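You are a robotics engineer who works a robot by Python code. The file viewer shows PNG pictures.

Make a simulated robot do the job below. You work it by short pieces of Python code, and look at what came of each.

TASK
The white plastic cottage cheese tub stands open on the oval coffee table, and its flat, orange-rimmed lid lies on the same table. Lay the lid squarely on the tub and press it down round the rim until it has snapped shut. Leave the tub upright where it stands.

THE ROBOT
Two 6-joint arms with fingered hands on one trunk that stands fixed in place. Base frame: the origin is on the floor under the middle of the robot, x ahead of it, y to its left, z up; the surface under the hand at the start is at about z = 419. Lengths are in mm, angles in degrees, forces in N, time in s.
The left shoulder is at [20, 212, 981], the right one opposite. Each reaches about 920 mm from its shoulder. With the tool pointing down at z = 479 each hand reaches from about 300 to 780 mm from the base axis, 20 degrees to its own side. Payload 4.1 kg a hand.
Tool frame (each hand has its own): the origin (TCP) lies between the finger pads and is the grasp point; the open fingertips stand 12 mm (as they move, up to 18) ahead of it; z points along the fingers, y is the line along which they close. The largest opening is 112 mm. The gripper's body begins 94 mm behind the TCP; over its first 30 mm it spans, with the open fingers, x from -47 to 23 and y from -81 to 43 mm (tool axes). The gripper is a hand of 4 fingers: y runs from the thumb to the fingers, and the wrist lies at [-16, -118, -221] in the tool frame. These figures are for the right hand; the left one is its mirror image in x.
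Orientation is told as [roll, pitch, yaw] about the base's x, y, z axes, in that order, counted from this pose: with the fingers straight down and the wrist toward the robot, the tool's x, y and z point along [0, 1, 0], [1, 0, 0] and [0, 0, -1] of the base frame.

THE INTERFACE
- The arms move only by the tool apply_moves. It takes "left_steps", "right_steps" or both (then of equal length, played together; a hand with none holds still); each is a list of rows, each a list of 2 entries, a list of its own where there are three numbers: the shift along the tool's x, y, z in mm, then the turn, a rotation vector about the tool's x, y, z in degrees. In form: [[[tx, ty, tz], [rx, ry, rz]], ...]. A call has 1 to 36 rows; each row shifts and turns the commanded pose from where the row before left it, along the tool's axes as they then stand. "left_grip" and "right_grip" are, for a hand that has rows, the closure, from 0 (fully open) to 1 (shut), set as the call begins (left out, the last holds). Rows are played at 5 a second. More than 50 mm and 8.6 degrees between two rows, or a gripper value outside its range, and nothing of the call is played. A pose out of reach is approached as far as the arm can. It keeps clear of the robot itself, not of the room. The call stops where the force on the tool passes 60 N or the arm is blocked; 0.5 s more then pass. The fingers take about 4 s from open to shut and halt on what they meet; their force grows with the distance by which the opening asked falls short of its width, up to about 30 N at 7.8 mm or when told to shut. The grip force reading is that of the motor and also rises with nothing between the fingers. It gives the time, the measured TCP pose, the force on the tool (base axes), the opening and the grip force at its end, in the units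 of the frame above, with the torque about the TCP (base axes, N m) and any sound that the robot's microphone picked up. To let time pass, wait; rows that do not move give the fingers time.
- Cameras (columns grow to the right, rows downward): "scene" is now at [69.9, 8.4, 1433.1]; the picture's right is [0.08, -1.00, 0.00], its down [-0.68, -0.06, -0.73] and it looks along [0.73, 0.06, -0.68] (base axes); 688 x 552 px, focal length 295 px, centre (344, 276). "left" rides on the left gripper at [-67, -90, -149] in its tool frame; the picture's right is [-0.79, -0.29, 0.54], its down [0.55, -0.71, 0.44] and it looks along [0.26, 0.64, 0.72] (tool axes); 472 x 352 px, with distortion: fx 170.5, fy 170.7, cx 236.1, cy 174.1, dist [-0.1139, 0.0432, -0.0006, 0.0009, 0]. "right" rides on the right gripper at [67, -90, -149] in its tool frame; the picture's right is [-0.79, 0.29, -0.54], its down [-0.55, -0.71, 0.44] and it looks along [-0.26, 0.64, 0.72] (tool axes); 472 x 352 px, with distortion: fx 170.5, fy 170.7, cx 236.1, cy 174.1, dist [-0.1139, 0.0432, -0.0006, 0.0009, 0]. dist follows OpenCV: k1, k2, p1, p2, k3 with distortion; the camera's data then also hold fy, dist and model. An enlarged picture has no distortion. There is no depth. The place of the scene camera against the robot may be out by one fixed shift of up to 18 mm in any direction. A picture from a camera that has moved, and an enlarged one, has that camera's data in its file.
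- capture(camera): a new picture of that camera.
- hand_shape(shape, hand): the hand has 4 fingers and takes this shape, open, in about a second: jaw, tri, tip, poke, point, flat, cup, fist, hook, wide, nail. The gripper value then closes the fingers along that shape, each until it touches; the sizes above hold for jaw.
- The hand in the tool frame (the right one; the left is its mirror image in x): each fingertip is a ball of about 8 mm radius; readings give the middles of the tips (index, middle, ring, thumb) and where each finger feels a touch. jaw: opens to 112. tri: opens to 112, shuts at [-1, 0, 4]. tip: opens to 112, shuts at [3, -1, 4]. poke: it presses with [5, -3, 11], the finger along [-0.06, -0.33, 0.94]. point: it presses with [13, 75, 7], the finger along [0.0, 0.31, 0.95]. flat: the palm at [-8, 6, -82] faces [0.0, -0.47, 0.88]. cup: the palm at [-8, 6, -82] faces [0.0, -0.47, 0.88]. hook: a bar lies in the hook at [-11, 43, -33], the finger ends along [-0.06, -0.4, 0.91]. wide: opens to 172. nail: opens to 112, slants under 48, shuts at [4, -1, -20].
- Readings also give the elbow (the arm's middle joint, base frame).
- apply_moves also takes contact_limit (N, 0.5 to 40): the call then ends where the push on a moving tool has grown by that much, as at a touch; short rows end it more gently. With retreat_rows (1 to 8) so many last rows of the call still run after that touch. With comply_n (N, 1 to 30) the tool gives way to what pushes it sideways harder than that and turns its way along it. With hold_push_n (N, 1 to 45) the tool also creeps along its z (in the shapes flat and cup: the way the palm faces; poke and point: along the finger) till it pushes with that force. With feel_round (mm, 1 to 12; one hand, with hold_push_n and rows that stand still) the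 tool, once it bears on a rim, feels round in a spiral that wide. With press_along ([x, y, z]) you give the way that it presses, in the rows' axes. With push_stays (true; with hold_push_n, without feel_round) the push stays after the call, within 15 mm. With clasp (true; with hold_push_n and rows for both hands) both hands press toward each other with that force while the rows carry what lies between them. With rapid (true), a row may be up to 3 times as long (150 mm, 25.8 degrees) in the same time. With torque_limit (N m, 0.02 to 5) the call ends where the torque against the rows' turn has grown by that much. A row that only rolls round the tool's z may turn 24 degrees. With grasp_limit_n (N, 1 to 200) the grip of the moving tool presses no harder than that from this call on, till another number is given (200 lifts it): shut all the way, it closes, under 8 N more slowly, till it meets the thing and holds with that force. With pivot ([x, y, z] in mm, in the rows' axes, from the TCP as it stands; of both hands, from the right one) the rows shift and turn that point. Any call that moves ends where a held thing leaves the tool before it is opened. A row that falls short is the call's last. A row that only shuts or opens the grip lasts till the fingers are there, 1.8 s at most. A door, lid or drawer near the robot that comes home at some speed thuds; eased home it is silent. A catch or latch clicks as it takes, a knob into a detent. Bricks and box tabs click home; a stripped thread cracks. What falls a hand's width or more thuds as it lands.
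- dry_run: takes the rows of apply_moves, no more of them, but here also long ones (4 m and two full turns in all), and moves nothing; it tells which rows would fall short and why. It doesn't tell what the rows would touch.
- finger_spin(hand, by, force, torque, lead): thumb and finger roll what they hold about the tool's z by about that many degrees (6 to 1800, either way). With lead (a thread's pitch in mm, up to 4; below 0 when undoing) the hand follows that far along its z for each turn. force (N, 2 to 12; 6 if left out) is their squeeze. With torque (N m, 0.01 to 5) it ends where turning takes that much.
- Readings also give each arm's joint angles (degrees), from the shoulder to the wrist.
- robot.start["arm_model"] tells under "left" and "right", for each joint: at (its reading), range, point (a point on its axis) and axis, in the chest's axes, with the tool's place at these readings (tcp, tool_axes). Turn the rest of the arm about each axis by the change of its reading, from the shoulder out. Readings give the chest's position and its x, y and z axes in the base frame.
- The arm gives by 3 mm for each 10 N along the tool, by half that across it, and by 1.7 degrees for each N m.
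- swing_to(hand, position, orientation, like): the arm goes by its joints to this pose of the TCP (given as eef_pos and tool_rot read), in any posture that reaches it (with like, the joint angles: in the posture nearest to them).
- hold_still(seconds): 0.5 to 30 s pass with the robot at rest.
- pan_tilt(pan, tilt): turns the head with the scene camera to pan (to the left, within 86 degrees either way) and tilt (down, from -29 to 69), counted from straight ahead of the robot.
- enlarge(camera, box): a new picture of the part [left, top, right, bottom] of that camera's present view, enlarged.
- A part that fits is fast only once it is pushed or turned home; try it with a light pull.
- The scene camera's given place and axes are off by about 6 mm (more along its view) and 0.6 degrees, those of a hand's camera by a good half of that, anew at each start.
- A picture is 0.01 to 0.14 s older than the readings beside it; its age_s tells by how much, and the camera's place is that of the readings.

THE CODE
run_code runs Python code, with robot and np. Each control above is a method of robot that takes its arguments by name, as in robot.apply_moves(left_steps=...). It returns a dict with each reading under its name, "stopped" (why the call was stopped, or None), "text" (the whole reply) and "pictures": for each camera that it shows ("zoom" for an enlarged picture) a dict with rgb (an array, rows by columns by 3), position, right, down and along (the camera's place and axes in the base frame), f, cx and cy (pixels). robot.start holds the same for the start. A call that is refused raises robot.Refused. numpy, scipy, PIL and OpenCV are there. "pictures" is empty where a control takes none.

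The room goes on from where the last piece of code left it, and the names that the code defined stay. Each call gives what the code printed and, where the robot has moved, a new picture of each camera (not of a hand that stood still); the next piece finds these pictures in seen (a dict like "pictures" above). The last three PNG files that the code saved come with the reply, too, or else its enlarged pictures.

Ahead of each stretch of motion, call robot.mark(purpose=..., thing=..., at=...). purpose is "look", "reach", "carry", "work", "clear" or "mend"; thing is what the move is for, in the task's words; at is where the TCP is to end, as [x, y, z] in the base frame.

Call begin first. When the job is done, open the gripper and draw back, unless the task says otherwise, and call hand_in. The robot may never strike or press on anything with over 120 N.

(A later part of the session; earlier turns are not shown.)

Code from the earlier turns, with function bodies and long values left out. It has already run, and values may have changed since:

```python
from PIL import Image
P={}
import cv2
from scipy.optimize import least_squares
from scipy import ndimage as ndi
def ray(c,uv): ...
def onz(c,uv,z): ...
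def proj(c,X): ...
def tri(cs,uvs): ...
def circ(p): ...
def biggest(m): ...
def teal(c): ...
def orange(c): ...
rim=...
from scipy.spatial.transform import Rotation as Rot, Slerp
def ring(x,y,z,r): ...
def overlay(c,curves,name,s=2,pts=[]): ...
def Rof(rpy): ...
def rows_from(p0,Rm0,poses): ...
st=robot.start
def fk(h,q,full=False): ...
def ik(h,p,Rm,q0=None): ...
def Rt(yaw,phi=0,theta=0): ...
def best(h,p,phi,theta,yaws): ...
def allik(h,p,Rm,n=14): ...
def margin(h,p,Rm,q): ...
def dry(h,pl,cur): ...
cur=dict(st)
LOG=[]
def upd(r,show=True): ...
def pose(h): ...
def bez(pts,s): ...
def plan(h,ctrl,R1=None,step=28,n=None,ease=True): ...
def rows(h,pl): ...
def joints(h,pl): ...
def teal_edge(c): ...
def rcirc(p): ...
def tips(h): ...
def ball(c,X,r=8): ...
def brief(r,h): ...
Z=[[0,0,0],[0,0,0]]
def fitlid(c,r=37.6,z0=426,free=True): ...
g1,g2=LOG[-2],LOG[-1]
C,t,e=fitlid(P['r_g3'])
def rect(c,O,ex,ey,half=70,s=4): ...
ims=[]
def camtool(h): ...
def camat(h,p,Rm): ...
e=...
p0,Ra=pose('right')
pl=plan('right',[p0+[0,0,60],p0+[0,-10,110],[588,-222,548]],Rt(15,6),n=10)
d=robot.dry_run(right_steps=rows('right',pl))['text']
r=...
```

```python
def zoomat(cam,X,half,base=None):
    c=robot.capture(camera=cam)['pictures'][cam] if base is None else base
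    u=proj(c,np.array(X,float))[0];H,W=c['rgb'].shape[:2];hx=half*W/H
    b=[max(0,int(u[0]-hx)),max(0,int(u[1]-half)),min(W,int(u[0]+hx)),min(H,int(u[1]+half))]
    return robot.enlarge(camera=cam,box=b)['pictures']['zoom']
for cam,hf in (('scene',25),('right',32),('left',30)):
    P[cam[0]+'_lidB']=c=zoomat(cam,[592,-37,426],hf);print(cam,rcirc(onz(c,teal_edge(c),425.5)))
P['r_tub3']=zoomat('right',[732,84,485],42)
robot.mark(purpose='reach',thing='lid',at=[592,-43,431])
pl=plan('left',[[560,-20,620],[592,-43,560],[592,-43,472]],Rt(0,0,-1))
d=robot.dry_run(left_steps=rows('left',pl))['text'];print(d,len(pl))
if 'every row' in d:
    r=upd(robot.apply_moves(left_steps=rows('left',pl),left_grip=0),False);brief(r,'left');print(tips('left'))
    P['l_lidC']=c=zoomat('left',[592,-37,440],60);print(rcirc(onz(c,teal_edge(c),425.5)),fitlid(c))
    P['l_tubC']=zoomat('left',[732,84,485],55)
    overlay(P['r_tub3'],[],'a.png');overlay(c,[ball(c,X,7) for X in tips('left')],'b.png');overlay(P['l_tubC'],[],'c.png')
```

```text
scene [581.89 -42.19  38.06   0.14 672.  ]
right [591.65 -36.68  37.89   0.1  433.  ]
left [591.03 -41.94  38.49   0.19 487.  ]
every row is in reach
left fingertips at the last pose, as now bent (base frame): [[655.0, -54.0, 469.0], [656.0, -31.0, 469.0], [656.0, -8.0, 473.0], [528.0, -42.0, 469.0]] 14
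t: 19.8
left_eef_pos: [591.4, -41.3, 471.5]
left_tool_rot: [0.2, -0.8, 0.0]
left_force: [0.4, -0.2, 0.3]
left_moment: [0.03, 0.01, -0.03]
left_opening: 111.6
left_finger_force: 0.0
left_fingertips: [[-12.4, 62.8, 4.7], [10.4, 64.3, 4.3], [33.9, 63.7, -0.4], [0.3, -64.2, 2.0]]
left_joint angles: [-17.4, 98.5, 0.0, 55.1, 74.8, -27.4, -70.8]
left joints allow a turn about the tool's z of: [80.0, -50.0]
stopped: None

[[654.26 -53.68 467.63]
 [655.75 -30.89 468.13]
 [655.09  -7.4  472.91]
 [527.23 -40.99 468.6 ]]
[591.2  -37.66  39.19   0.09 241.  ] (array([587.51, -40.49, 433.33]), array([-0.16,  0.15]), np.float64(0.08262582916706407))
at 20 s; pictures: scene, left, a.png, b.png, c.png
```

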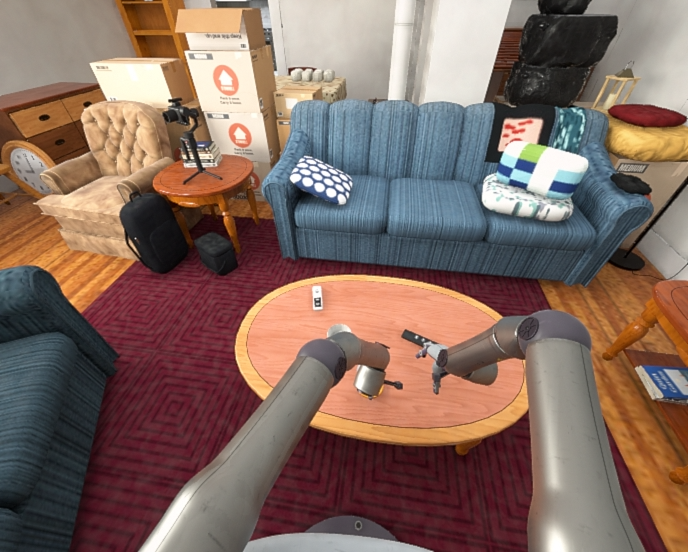

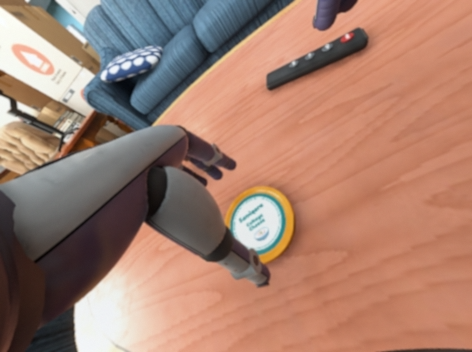

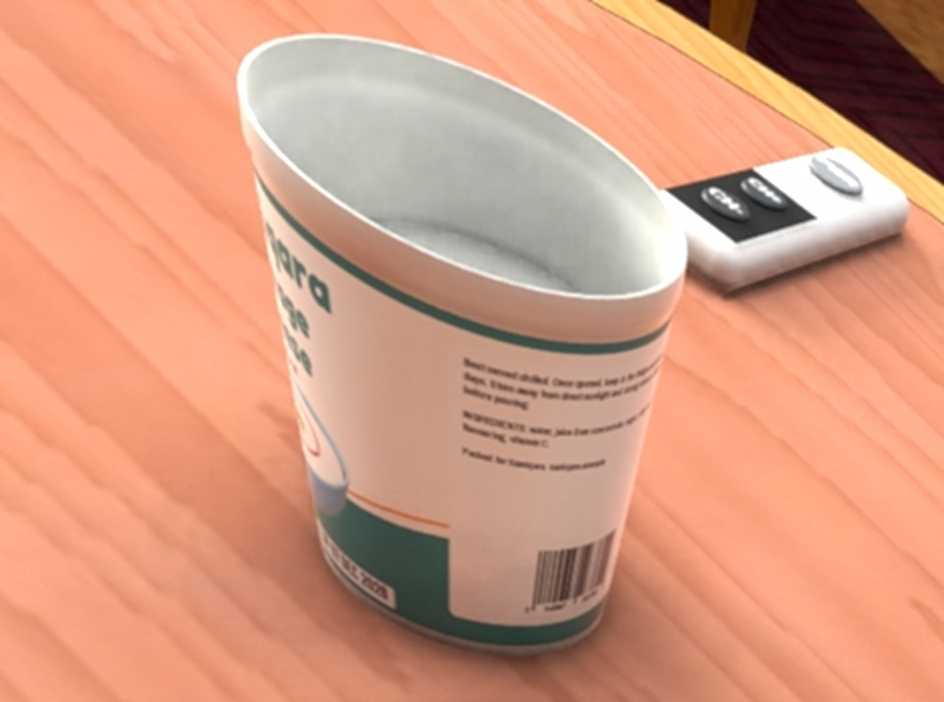

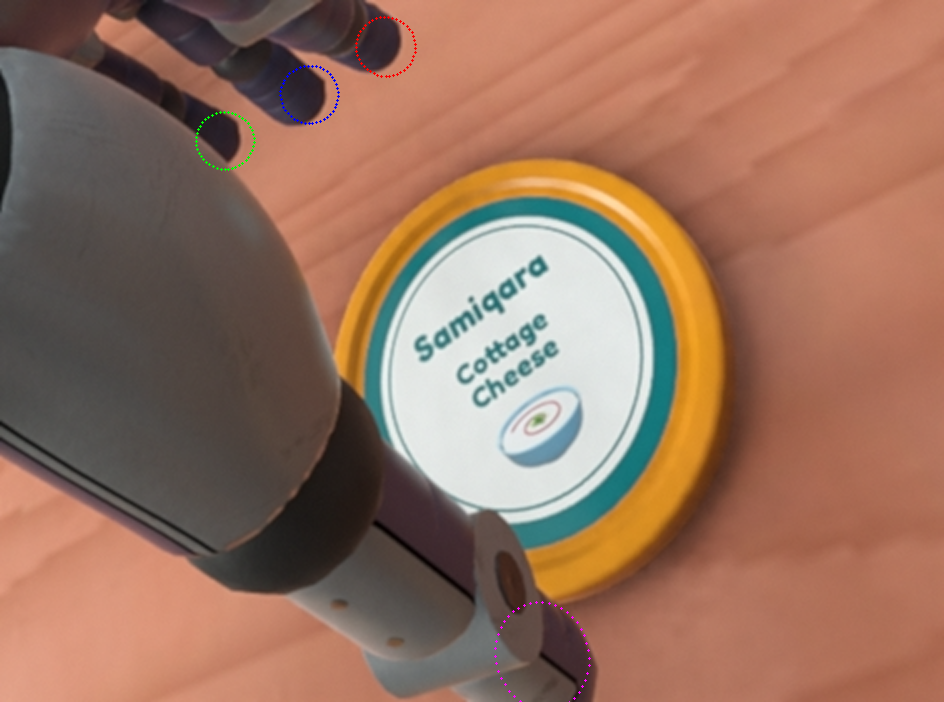

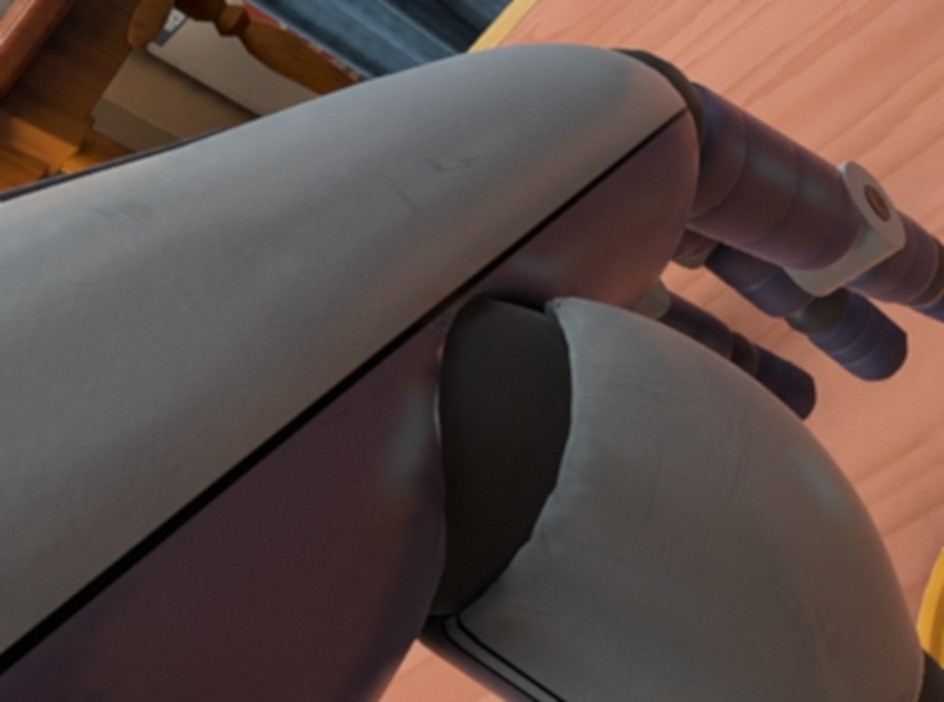

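```python
rim['r_tub3']=np.array([(241,75),(256,48),(310,35),(380,41),(460,63),(540,100),(610,148),(665,203),(686,250),(672,282),(620,298),(540,291),(460,268),(380,232),(310,180),(258,122)])/2
rim['r_tub2']=np.array([(356,10),(430,15),(500,57),(570,115),(640,190),(695,265),(713,325),(690,342),(620,312),(540,255),(470,187),(410,113),(372,52)])/2
def ridge(c,pts,w=4):
    e=cv2.fitEllipse(np.array(pts,np.float32));(x0,y0),(a,b),an=e;an=np.radians(an)
    t=np.linspace(0,2*np.pi,90,endpoint=False);M=np.array([[np.cos(an),-np.sin(an)],[np.sin(an),np.cos(an)]])
    E=np.c_[a/2*np.cos(t),b/2*np.sin(t)]@M.T+[x0,y0];N=np.c_[b*np.cos(t),a*np.sin(t)]@M.T;N/=np.linalg.norm(N,axis=1,keepdims=True)
    g=ndi.gaussian_filter(c['rgb'][...,2].astype(float),.6);out=[];s=np.arange(-w,w+.01,.25)
    for p,n in zip(E,N):
        if min(p)<8:continue
        f=lambda s:ndi.map_coordinates(g,[p[1]+s*n[1],p[0]+s*n[0]],order=1)
        v=np.minimum(f(s)-f(s-2.5),f(s)-f(s+2.5));i=v.argmax()
        if v[i]>3 and 0<i<len(s)-1:out.append(p+s[i]*n)
    return np.array(out)
RP={k:ridge(P[k],rim[k]) for k in rim}
for k in RP:print(k,len(RP[k]),rcirc(onz(P[k],RP[k],526)))
obs=[(k,'T',RP[k]) for k in RP]+[(k,'A',teal_edge(P[k])[::4]) for k in('s_lid','r_lid2','l_lid2','r_lid3')]+[(k,'B',teal_edge(P[k])[::4]) for k in('s_lidB','r_lidB','l_lidB','l_lidC')]
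def corr(c,a,dp=np.zeros(6)):
    c=dict(c);B=np.array([c['right'],c['down'],c['along']]).T
    c['position']=c['position']+B@(a[:3]+dp[:3]);B=B@Rot.from_rotvec(a[3:6]+dp[3:],degrees=True).as_matrix()
    c['right'],c['down'],c['along']=B.T;return c
def bundle(obs):
    n=len(obs)
    def f(x):
        cams={'s':x[0:6],'r':x[6:12],'l':x[12:18]};T=x[18:22];A=x[22:24];B=x[24:26];zl,rl=x[26:28];D=x[28:].reshape(n,6)
        res=[x[0:3]/10,x[3:6]/.5,x[6:9]/3,x[9:12]/.3,x[12:15]/3,x[15:18]/.3,[(zl-425.8)/.8],(D/[.6,.6,.6,.08,.08,.08]).ravel()]
        for i,(k,o,uv) in enumerate(obs):
            c=corr(P[k],cams[k[0]],D[i]*(k[0]!='s'));x0,y0,z,r={'T':T,'A':[*A,zl,rl],'B':[*B,zl,rl]}[o]
            X=onz(c,uv,z);v=X[:,:2]-[x0,y0];rr=np.linalg.norm(v,axis=1);v/=rr[:,None]
            d=X-c['position'];d/=np.linalg.norm(d,axis=1,keepdims=True);tg=np.c_[-v[:,1],v[:,0],0*rr];nn=np.cross(d,tg);nn/=np.linalg.norm(nn,axis=1,keepdims=True)
            e=(rr-r)*np.abs((nn[:,:2]*v).sum(1));e=.5*np.arcsinh(e/.5)
            res.append(e/.12/np.sqrt(len(uv)))
        return np.concatenate(res)
    x0=np.r_[np.zeros(18),732,84,526,45,642,-163,591,-38,426,38,np.zeros(6*n)]
    s=least_squares(f,x0);sd=np.sqrt(np.diag(np.linalg.inv(s.jac.T@s.jac)))
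    print('cost',s.cost,'\ncams',s.x[:18].reshape(3,6),'\ntub',s.x[18:22],sd[18:22],'\nA,B',s.x[22:28],sd[22:28]);return s.x
X=bundle(obs)
```

```text
s_tub 73 [722.69  81.32  43.76   0.1   73.  ]
r_tub 59 [733.3   86.96  43.53   0.07  59.  ]
l_tub 47 [737.15  82.53  45.17   0.17  47.  ]
r_tub3 80 [733.79  86.25  43.88   0.19  80.  ]
r_tub2 48 [725.79  83.91  40.75   0.23  48.  ]
cost 27.088695980850982 
cams [[ 0.26 -6.38 -0.06  0.08 -0.04  0.25]
 [ 0.27  2.53 -5.75 -0.01  0.49 -0.11]
 [ 2.3   1.08  3.71 -0.03  0.02 -0.01]] 
tub [731.17  83.6  527.68  43.99] [2.   1.88 1.3  0.17] 
A,B [ 639.85 -165.42  589.64  -39.85  425.92   38.13] [1.67 1.76 1.66 1.71 0.75 0.11]
at 20 s; pictures: none, as the robot has not moved
```

```python
Rg=Rt(0,-3,-1.2)
r=upd(robot.apply_moves(left_steps=rows('left',plan('left',[[589.5,-44,437]],Rg,n=3))),False);print(pose('left')[0])
r=upd(robot.apply_moves(left_steps=rows('left',plan('left',[[589.5,-44,427]],R1=Rg,n=7,ease=False)),contact_limit=2.5),False);brief(r,'left');print(tips('left'))
if pose('left')[0][2]<433:
    r=upd(robot.apply_moves(left_steps=[Z]*8,left_grip=0.5,grasp_limit_n=4,hold_push_n=1.5),False);brief(r,'left');print(tips('left'))
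CAL={'s':X[0:6],'r':X[6:12],'l':X[12:18]}
RB=robot.capture(camera='right')['pictures']['right']
def inhand(show=True):
    c=corr(robot.enlarge(camera='left',box=[150,145,335,285])['pictures']['zoom'],CAL['l']);p,Rm=pose('left')
    C,t,e=fitlid(c,r=X[27],z0=p[2]-5)
    if show:print('lid',C,'tilt',t,round(e,2),'tool',Rm.T@(C-p))
    return c,C,t
c,C,t=inhand();overlay(c,[],'a.png');overlay(zoomat('right',[590,-40,435],35,RB),[],'b.png')
```

```text
[591.1 -43.9 436.8]
t: 22.9
left_eef_pos: [590.7, -46.4, 429.7]
left_tool_rot: [-3.1, -1.2, 0.0]
left_force: [0.5, -0.5, 0.7]
left_moment: [-0.02, 0.09, 0.01]
left_opening: 111.7
left_finger_force: 0.1
left_fingertips: [[-12.4, 62.8, 4.7], [10.4, 64.3, 4.3], [33.9, 63.7, -0.4], [0.1, -65.0, 1.8]]
left_touch: [-, -, -, [0.3, -65.3, 10.0]]
left_joint angles: [-15.4, 104.9, 0.0, 48.3, 70.0, -24.2, -66.2]
left joints allow a turn about the tool's z of: [20.0, -40.0]
stopped in row 7 (left hand): the force on the tool changed by as much as was asked; the commanded pose now lies on the row's line, as far along as the tool got
stopped: stopped in row 7 (left hand): the force on the tool changed by as much as was asked; the commanded pose now lies on the row's line, as far along as the tool got

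[[653.57 -59.04 426.99]
 [655.09 -36.25 426.19]
 [654.42 -12.53 429.6 ]
 [525.75 -46.4  426.54]]
t: 25.2
left_eef_pos: [589.5, -45.2, 431.2]
left_tool_rot: [-3.1, -1.2, -0.1]
left_force: [-0.9, -1.0, 3.0]
left_mean force: [-0.19, -0.63, 1.75]
left_moment: [0.0, 0.14, 0.05]
left_opening: 90.9
left_finger_force: 4.5
left_fingertips: [[-10.8, 52.0, 5.1], [11.3, 55.4, 4.2], [32.7, 49.1, 0.0], [0.1, -56.4, 3.2]]
left_touch: [[-7.8, 45.9, 3.6], [12.4, 48.1, 3.0], [30.2, 42.8, 1.9], [2.1, -52.3, 6.5]]
left_joint angles: [-15.4, 104.6, 0.0, 48.7, 70.0, -24.2, -66.1]
left joints allow a turn about the tool's z of: [20.0, -40.0]
stopped: None

[[641.56 -56.35 427.78]
 [645.01 -34.24 427.56]
 [638.68 -12.63 430.46]
 [533.18 -45.17 426.82]]
lid [586.8  -37.59 429.45] tilt [0.88 0.85] 0.1 tool [ 7.69 -2.75  1.28]
at 25 s; pictures: scene, left, a.png, b.png
```

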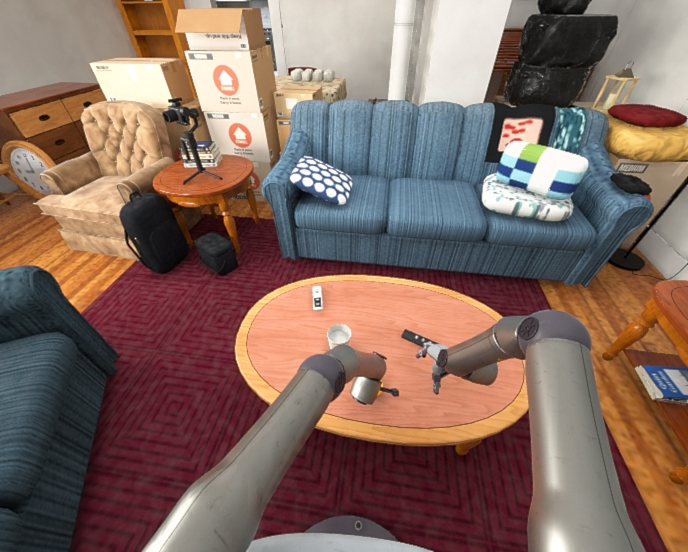

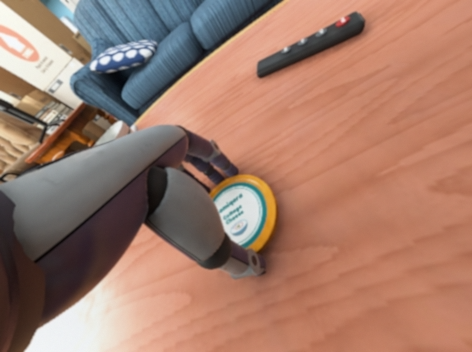

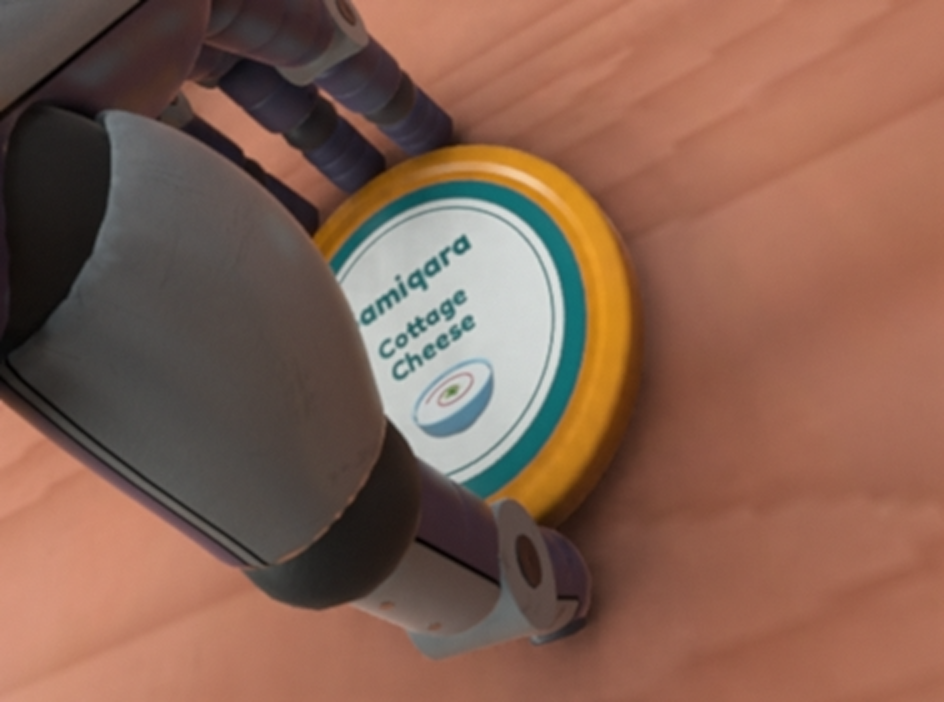

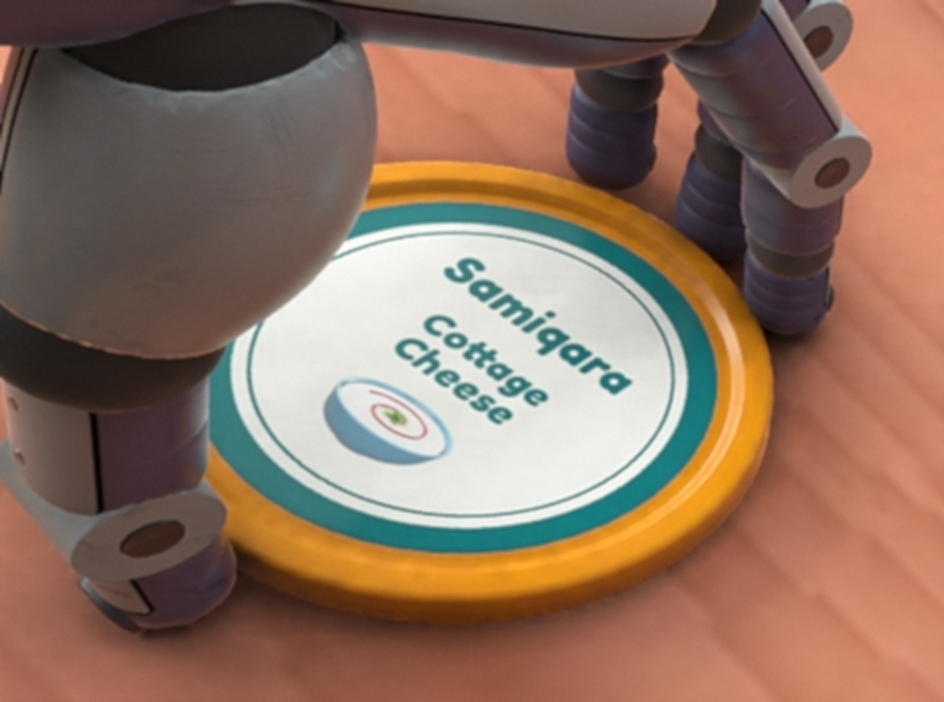

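```python
cB=corr(zoomat('right',[590,-40,435],35,RB),CAL['r']);print(rcirc(onz(cB,teal_edge(cB),425.9)),rcirc(onz(c,teal_edge(c),425.9)))
P['l_grip0']=c; grip0=dict(cur)
robot.mark(purpose='carry',thing='lid',at=[732,77,534])
p0,Ra=pose('left')
r=upd(robot.apply_moves(left_steps=rows('left',plan('left',[p0+[0,0,20]],n=3))),False);brief(r,'left')
c,C,t=inhand();overlay(c,[],'a.png');overlay(zoomat('right',[590,-40,450],35,RB),[],'b.png')
c,C,t=inhand()
```

```text
[588.93 -37.46  37.95   0.12 363.  ] [589.1  -36.49  38.47   0.12 193.  ]
t: 26.3
left_eef_pos: [589.2, -43.3, 451.3]
left_tool_rot: [-3.2, -1.4, -0.1]
left_force: [0.0, -0.8, 0.2]
left_moment: [-0.03, -0.03, 0.01]
left_opening: 91.0
left_finger_force: 3.5
left_fingertips: [[-11.0, 51.5, 5.0], [11.3, 55.4, 4.2], [32.7, 49.1, 0.0], [0.1, -55.4, 2.8]]
left_touch: [[-8.5, 47.3, 4.0], [12.6, 49.2, 4.0], [29.6, 42.8, 1.8], [1.3, -48.9, 3.3]]
left_joint angles: [-16.5, 101.3, 0.0, 53.4, 67.9, -25.2, -62.9]
left joints allow a turn about the tool's z of: [30.0, -50.0]
stopped: None

lid [586.21 -39.08 449.3 ] tilt [0.9  0.83] 0.1 tool [ 4.32 -3.05  1.69]
lid [586.34 -39.03 449.05] tilt [0.8  0.88] 0.1 tool [ 4.38 -2.92  1.93]
at 26 s; pictures: scene, left, a.png, b.png
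```

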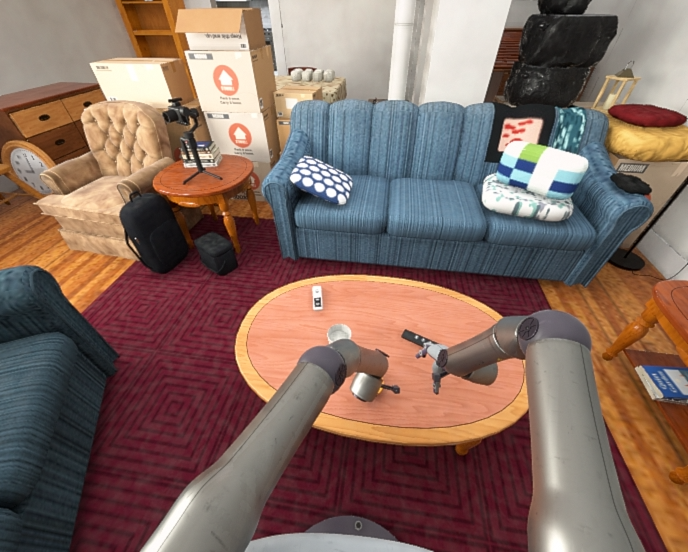

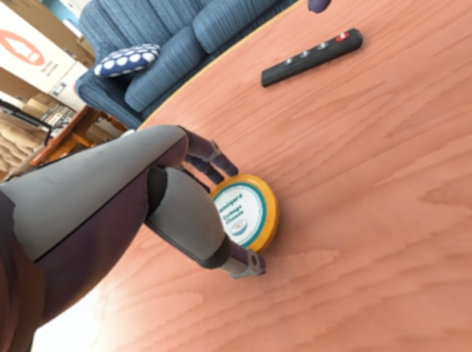

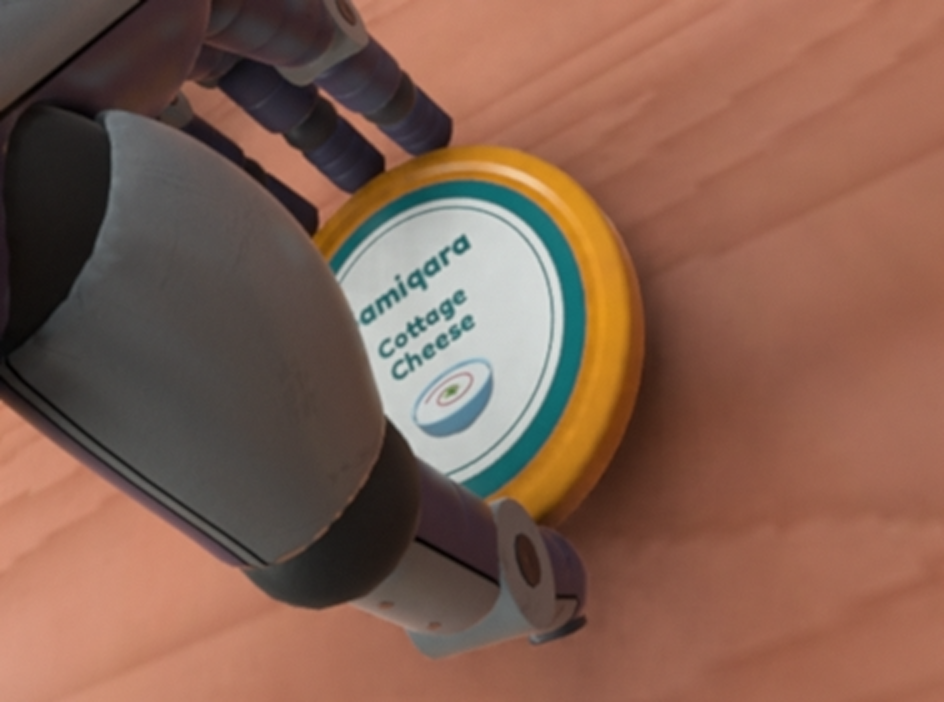

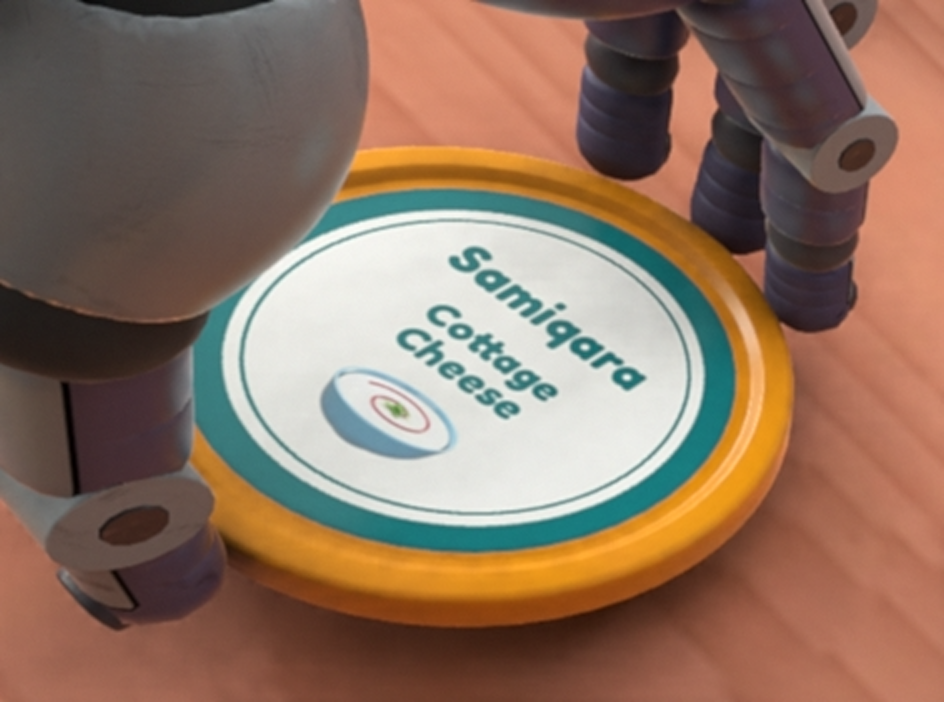

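```python
p0,Ra=pose('left')
pl=plan('left',[[589,-44,585],[690,42,600],[731,77.5,551]],n=11)
for p,_ in pl: print(np.round(p),round(np.hypot(p[0]-731,p[1]+6-83.6)))
d=robot.dry_run(left_steps=rows('left',pl))['text'];print(d)
if 'every row' in d:
    r=upd(robot.apply_moves(left_steps=rows('left',pl)),False);brief(r,'left')
    c,C,t=inhand();P['l_h1']=robot.enlarge(camera='left',box=[165,160,325,280])['pictures']['zoom'];P['r_h1']=zoomat('right',[731,84,525],30,RB)
    overlay(P['l_h1'],[],'a.png');overlay(P['r_h1'],[],'b.png');P['s_h1']=zoomat('scene',[722,80,525],28);overlay(P['s_h1'],[],'c.png',1)
```

```text
[589. -43. 458.] 186
[590. -42. 475.] 185
[594. -39. 500.] 180
[605. -30. 529.] 166
[623. -15. 554.] 142
[648.   6. 571.] 110
[674.  29. 577.] 75
[698.  49. 573.] 43
[716.  65. 564.] 19
[727.  74. 555.] 5
[731.  78. 551.] 0
every row is in reach
left fingertips at the last pose, as now bent (base frame): [[783.0, 65.0, 549.0], [786.0, 87.0, 548.0], [780.0, 109.0, 550.0], [676.0, 76.0, 547.0]]
t: 28.9
left_eef_pos: [732.5, 76.5, 551.4]
left_tool_rot: [-3.2, -1.3, -0.1]
left_force: [-0.9, 0.3, -0.3]
left_moment: [0.03, 0.0, 0.01]
left_opening: 92.0
left_finger_force: 4.0
left_fingertips: [[-11.0, 52.0, 5.1], [11.3, 55.4, 4.2], [32.7, 49.1, 0.0], [-0.2, -56.1, 2.6]]
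left_touch: [[-8.6, 46.1, 3.6], [11.6, 47.5, 3.5], [29.8, 42.8, 2.2], [0.6, -48.8, 3.1]]
left_joint angles: [1.6, 93.4, 0.0, 34.1, 135.6, -17.6, -149.0]
left joints allow a turn about the tool's z of: [0.0, -30.0]
stopped: None

lid [729.11  81.48 547.24] tilt [0.45 0.71] 0.09 tool [ 5.19 -3.49  3.79]
at 29 s; pictures: scene, left, a.png, b.png, c.png
```

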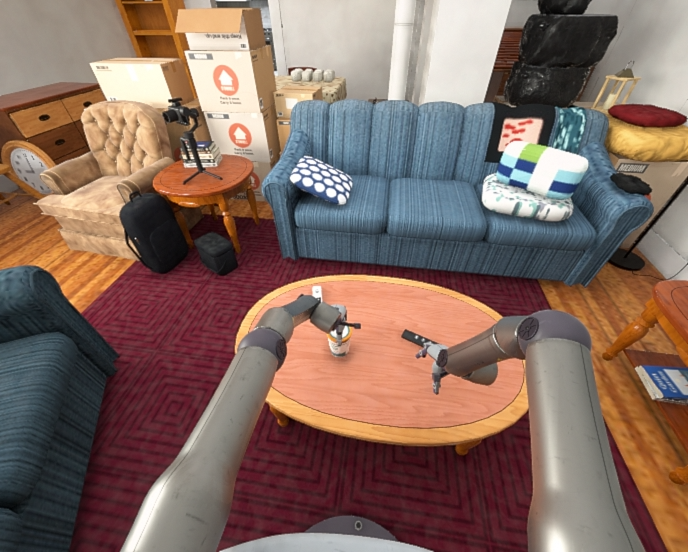

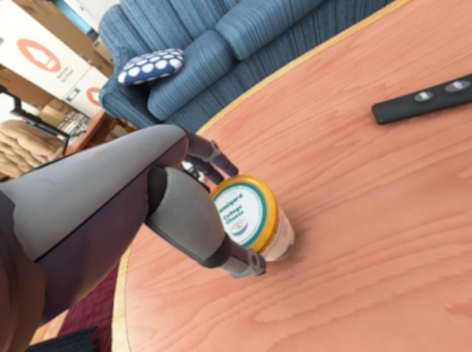

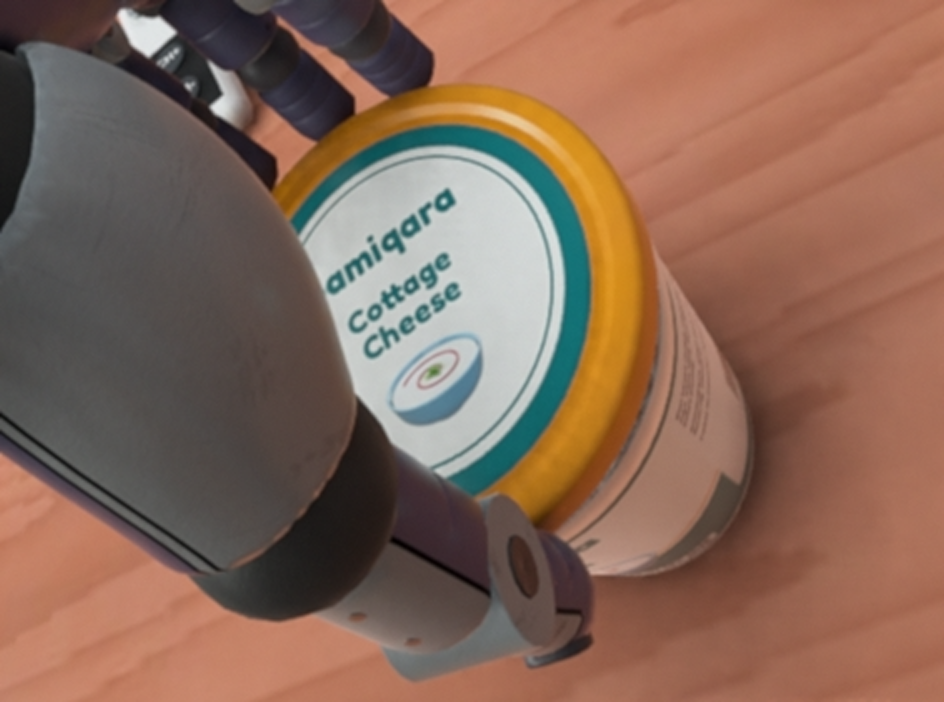

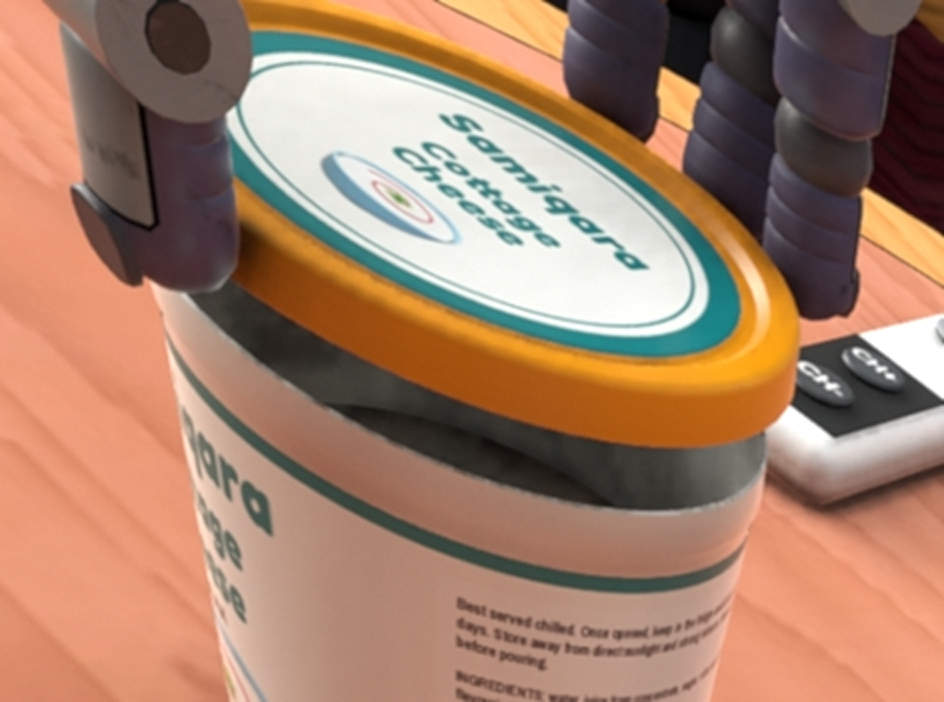

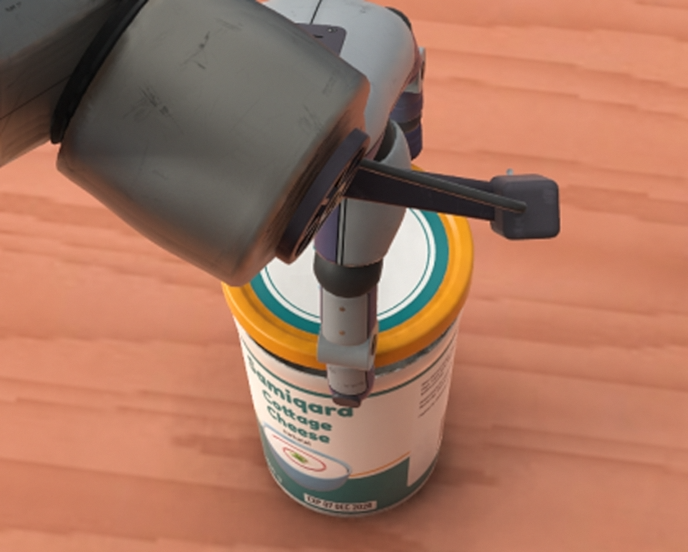

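```python
ZT=527.7
Ts=rcirc(onz(corr(P['s_tub'],CAL['s']),RP['s_tub'],ZT));Tr=rcirc(onz(corr(P['r_tub3'],CAL['r']),RP['r_tub3'],ZT));print(Ts,Tr,P['r_tub3']['position'],P['r_h1']['position'],P['s_h1']['position'],P['r_tub3']['along'],P['r_h1']['along'])
def same(c,ref):
    c=dict(c)
    for k in('position','right','down','along'):c[k]=ref[k]
    return c
def fcirc(p,r):
    x,y,*_=rcirc(p);s=least_squares(lambda a:np.hypot(p[:,0]-a[0],p[:,1]-a[1])-r,[x,y],loss='cauchy',f_scale=.3);return s.x
def rel(cs,cr,verbose=True):
    cs=corr(same(cs,P['s_tub']),CAL['s']);cr=corr(same(cr,P['r_tub3']),CAL['r']);es,er=teal_edge(cs),teal_edge(cr)
    out=[]
    for z in np.arange(525,552,.25):
        a=fcirc(onz(cs,es,z),38.0)-Ts[:2];b=rcirc(onz(cr,er,z));out.append((np.linalg.norm(a-(b[:2]-Tr[:2])),z,a,b[:2]-Tr[:2],b[2]))
    o=min(out,key=lambda t:t[0]);print('miss %.2f z %.2f'%o[:2],'scene',o[2],'right',o[3],'r',round(o[4],2),'tilt(right)',fitlid(cr,38,o[1])[1]);return o,cs,cr
P['r_h1']=zoomat('right',[731,84,535],30,RB)
o,cs,cr=rel(P['s_h1'],P['r_h1'])
print('tilt ref',fitlid(corr(P['r_lidB'],CAL['r']),38)[1])
for c,T,off,nm in((cs,Ts,o[2],'a.png'),(cr,Tr,o[3],'b.png')):
    x,y=T[:2]+off;overlay(c,[ring(T[0],T[1],ZT,T[2]),ring(x,y,o[1],38),ring(x,y,o[1]-6.7,48)],nm,2)
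cl=corr(P['l_h1'],CAL['l']);L=rcirc(onz(cl,teal_edge(cl),o[1]));print(L)
overlay(cl,[ring(L[0]-o[3][0],L[1]-o[3][1],ZT,44),ring(L[0],L[1],o[1],L[2])],'c.png')
```

```text
[731.18  83.52  43.98   0.1   73.  ] [731.92  84.21  44.11   0.1   80.  ] [ 487.4 -198.3  703. ] [ 487.4 -197.8  702.9] [  69.8    8.3 1433.1] [ 0.67 -0.01 -0.74] [ 0.67 -0.01 -0.74]
miss 0.63 z 547.50 scene [-1.15 -0.37] right [-0.63 -0.74] r 37.09 tilt(right) [0.11 0.96]
tilt ref [0.34 0.37]
[729.07  81.07  37.86   0.11 231.  ]
at 29 s; pictures: a.png, b.png, c.png
```

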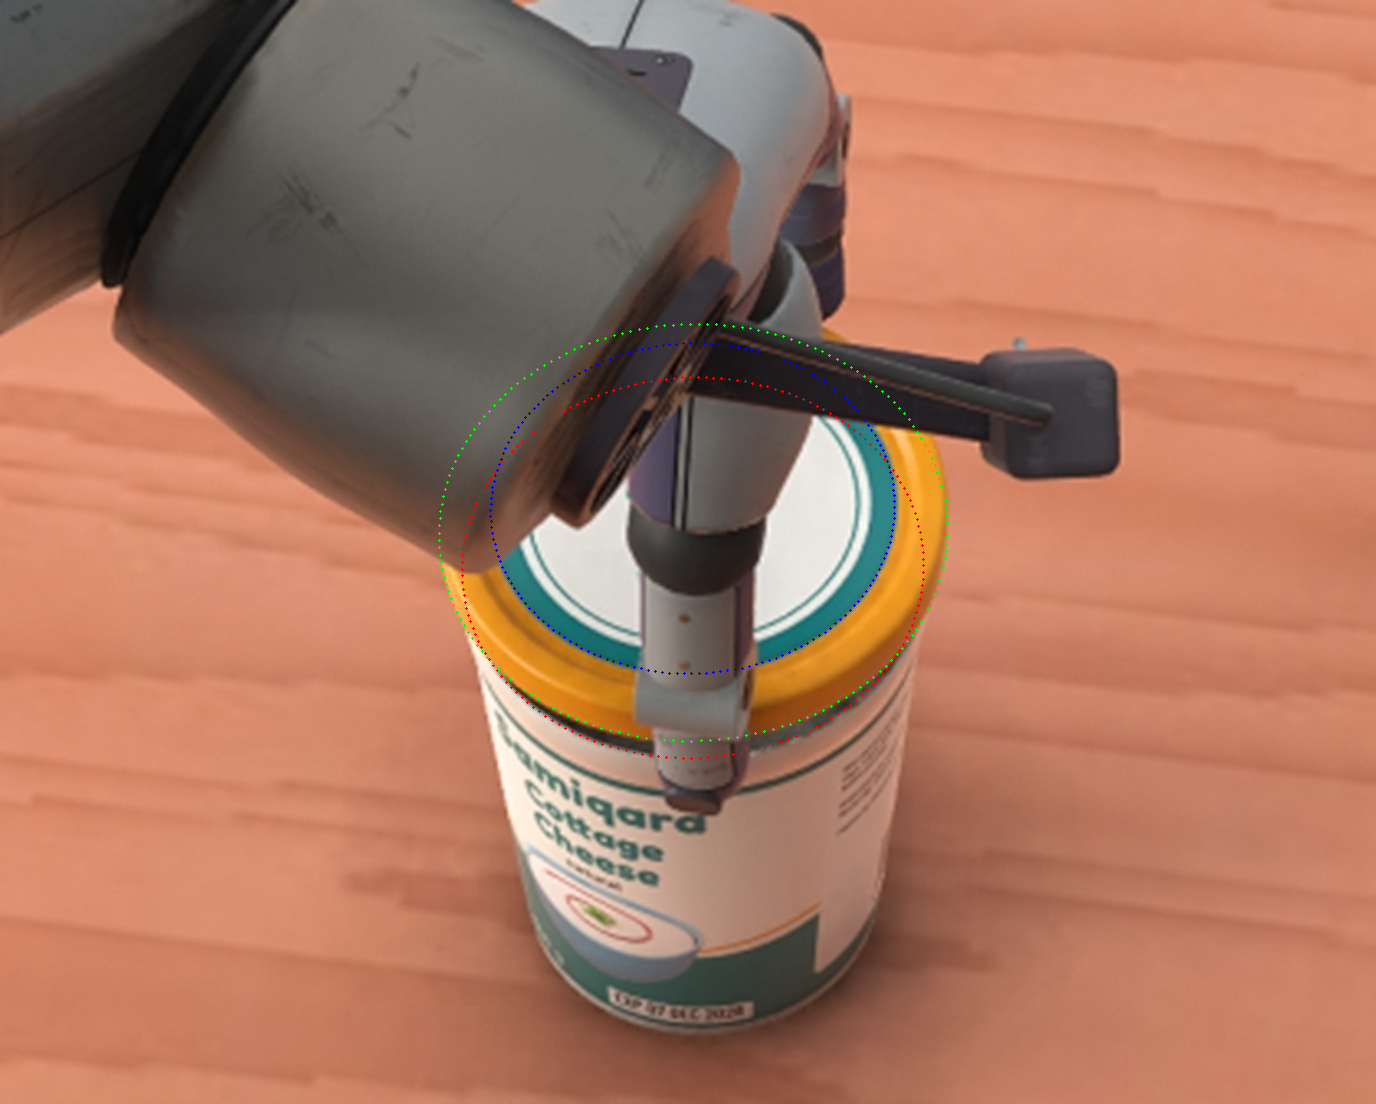

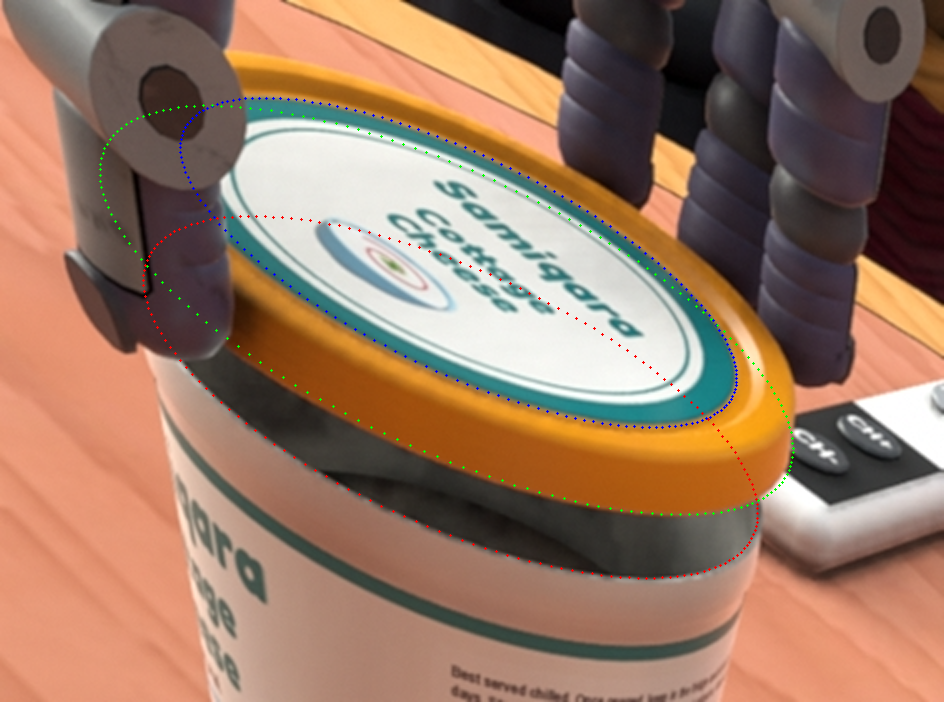

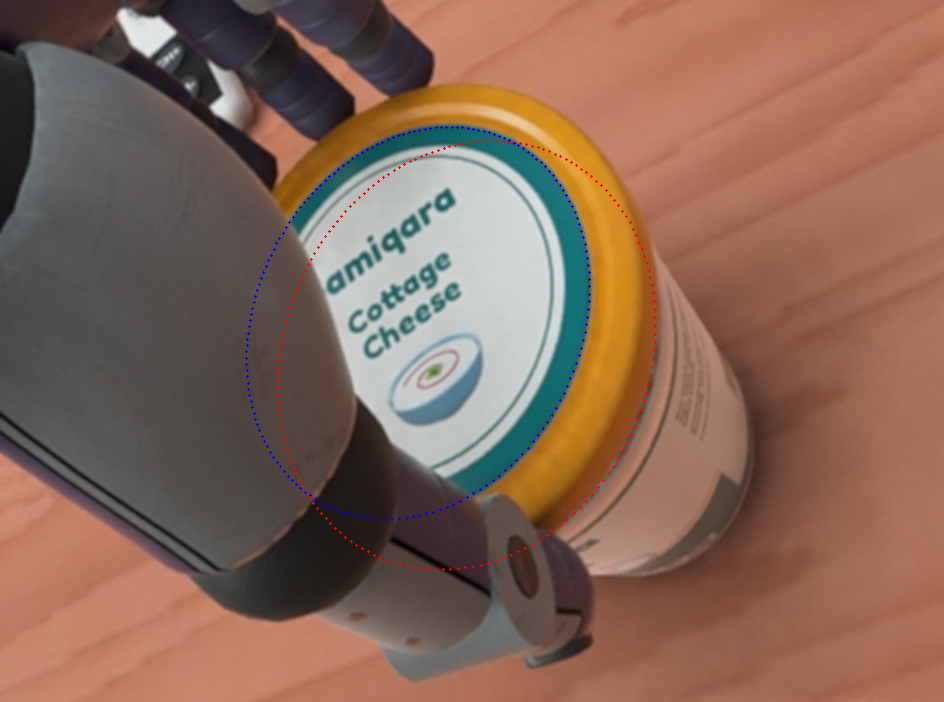

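```python
p0,Ra=pose('left')
pl=[(p0+np.array(d),Ra) for d in ([.3,.2,-4],[.6,.4,-8],[.6,.4,-10.5])]+[(p0+np.array([.6,.4,-10.5-1.2*i]),Ra) for i in range(1,11)]
r=upd(robot.apply_moves(left_steps=rows('left',pl),contact_limit=2.0),False);brief(r,'left')
def look():
    cs=zoomat('scene',[722,80,515],28);cr=zoomat('right',[731,84,520],30,RB);cl=robot.enlarge(camera='left',box=[165,160,325,280])['pictures']['zoom']
    overlay(cs,[],'a.png',1);overlay(cr,[],'b.png');overlay(cl,[],'c.png');rel(cs,cr);return cs,cr,cl
V1=look()
```

```text
t: 30.8
left_eef_pos: [731.6, 75.8, 537.9]
left_tool_rot: [-3.2, -1.4, -0.1]
left_force: [0.9, -0.5, 0.3]
left_moment: [-0.01, -0.03, 0.01]
left_opening: 92.1
left_finger_force: 4.1
left_fingertips: [[-11.5, 51.9, 3.5], [11.3, 55.4, 4.2], [32.7, 49.1, 0.0], [0.2, -55.1, 2.7]]
left_touch: [[-8.0, 46.8, 4.3], [11.6, 48.5, 3.4], [29.6, 43.7, 1.3], [0.9, -48.9, 2.8]]
left_joint angles: [2.2, 96.0, 0.0, 30.9, 137.3, -17.5, -151.2]
left joints allow a turn about the tool's z of: [0.0, -20.0]
stopped in row 7 (left hand): the force on the tool changed by as much as was asked; the commanded pose now lies on the row's line, as far along as the tool got
stopped: stopped in row 7 (left hand): the force on the tool changed by as much as was asked; the commanded pose now lies on the row's line, as far along as the tool got

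miss 0.06 z 533.75 scene [-0.81 -0.3 ] right [-0.8  -0.36] r 38.37 tilt(right) [-0.41  0.14]
at 31 s; pictures: scene, left, a.png, b.png, c.png
```

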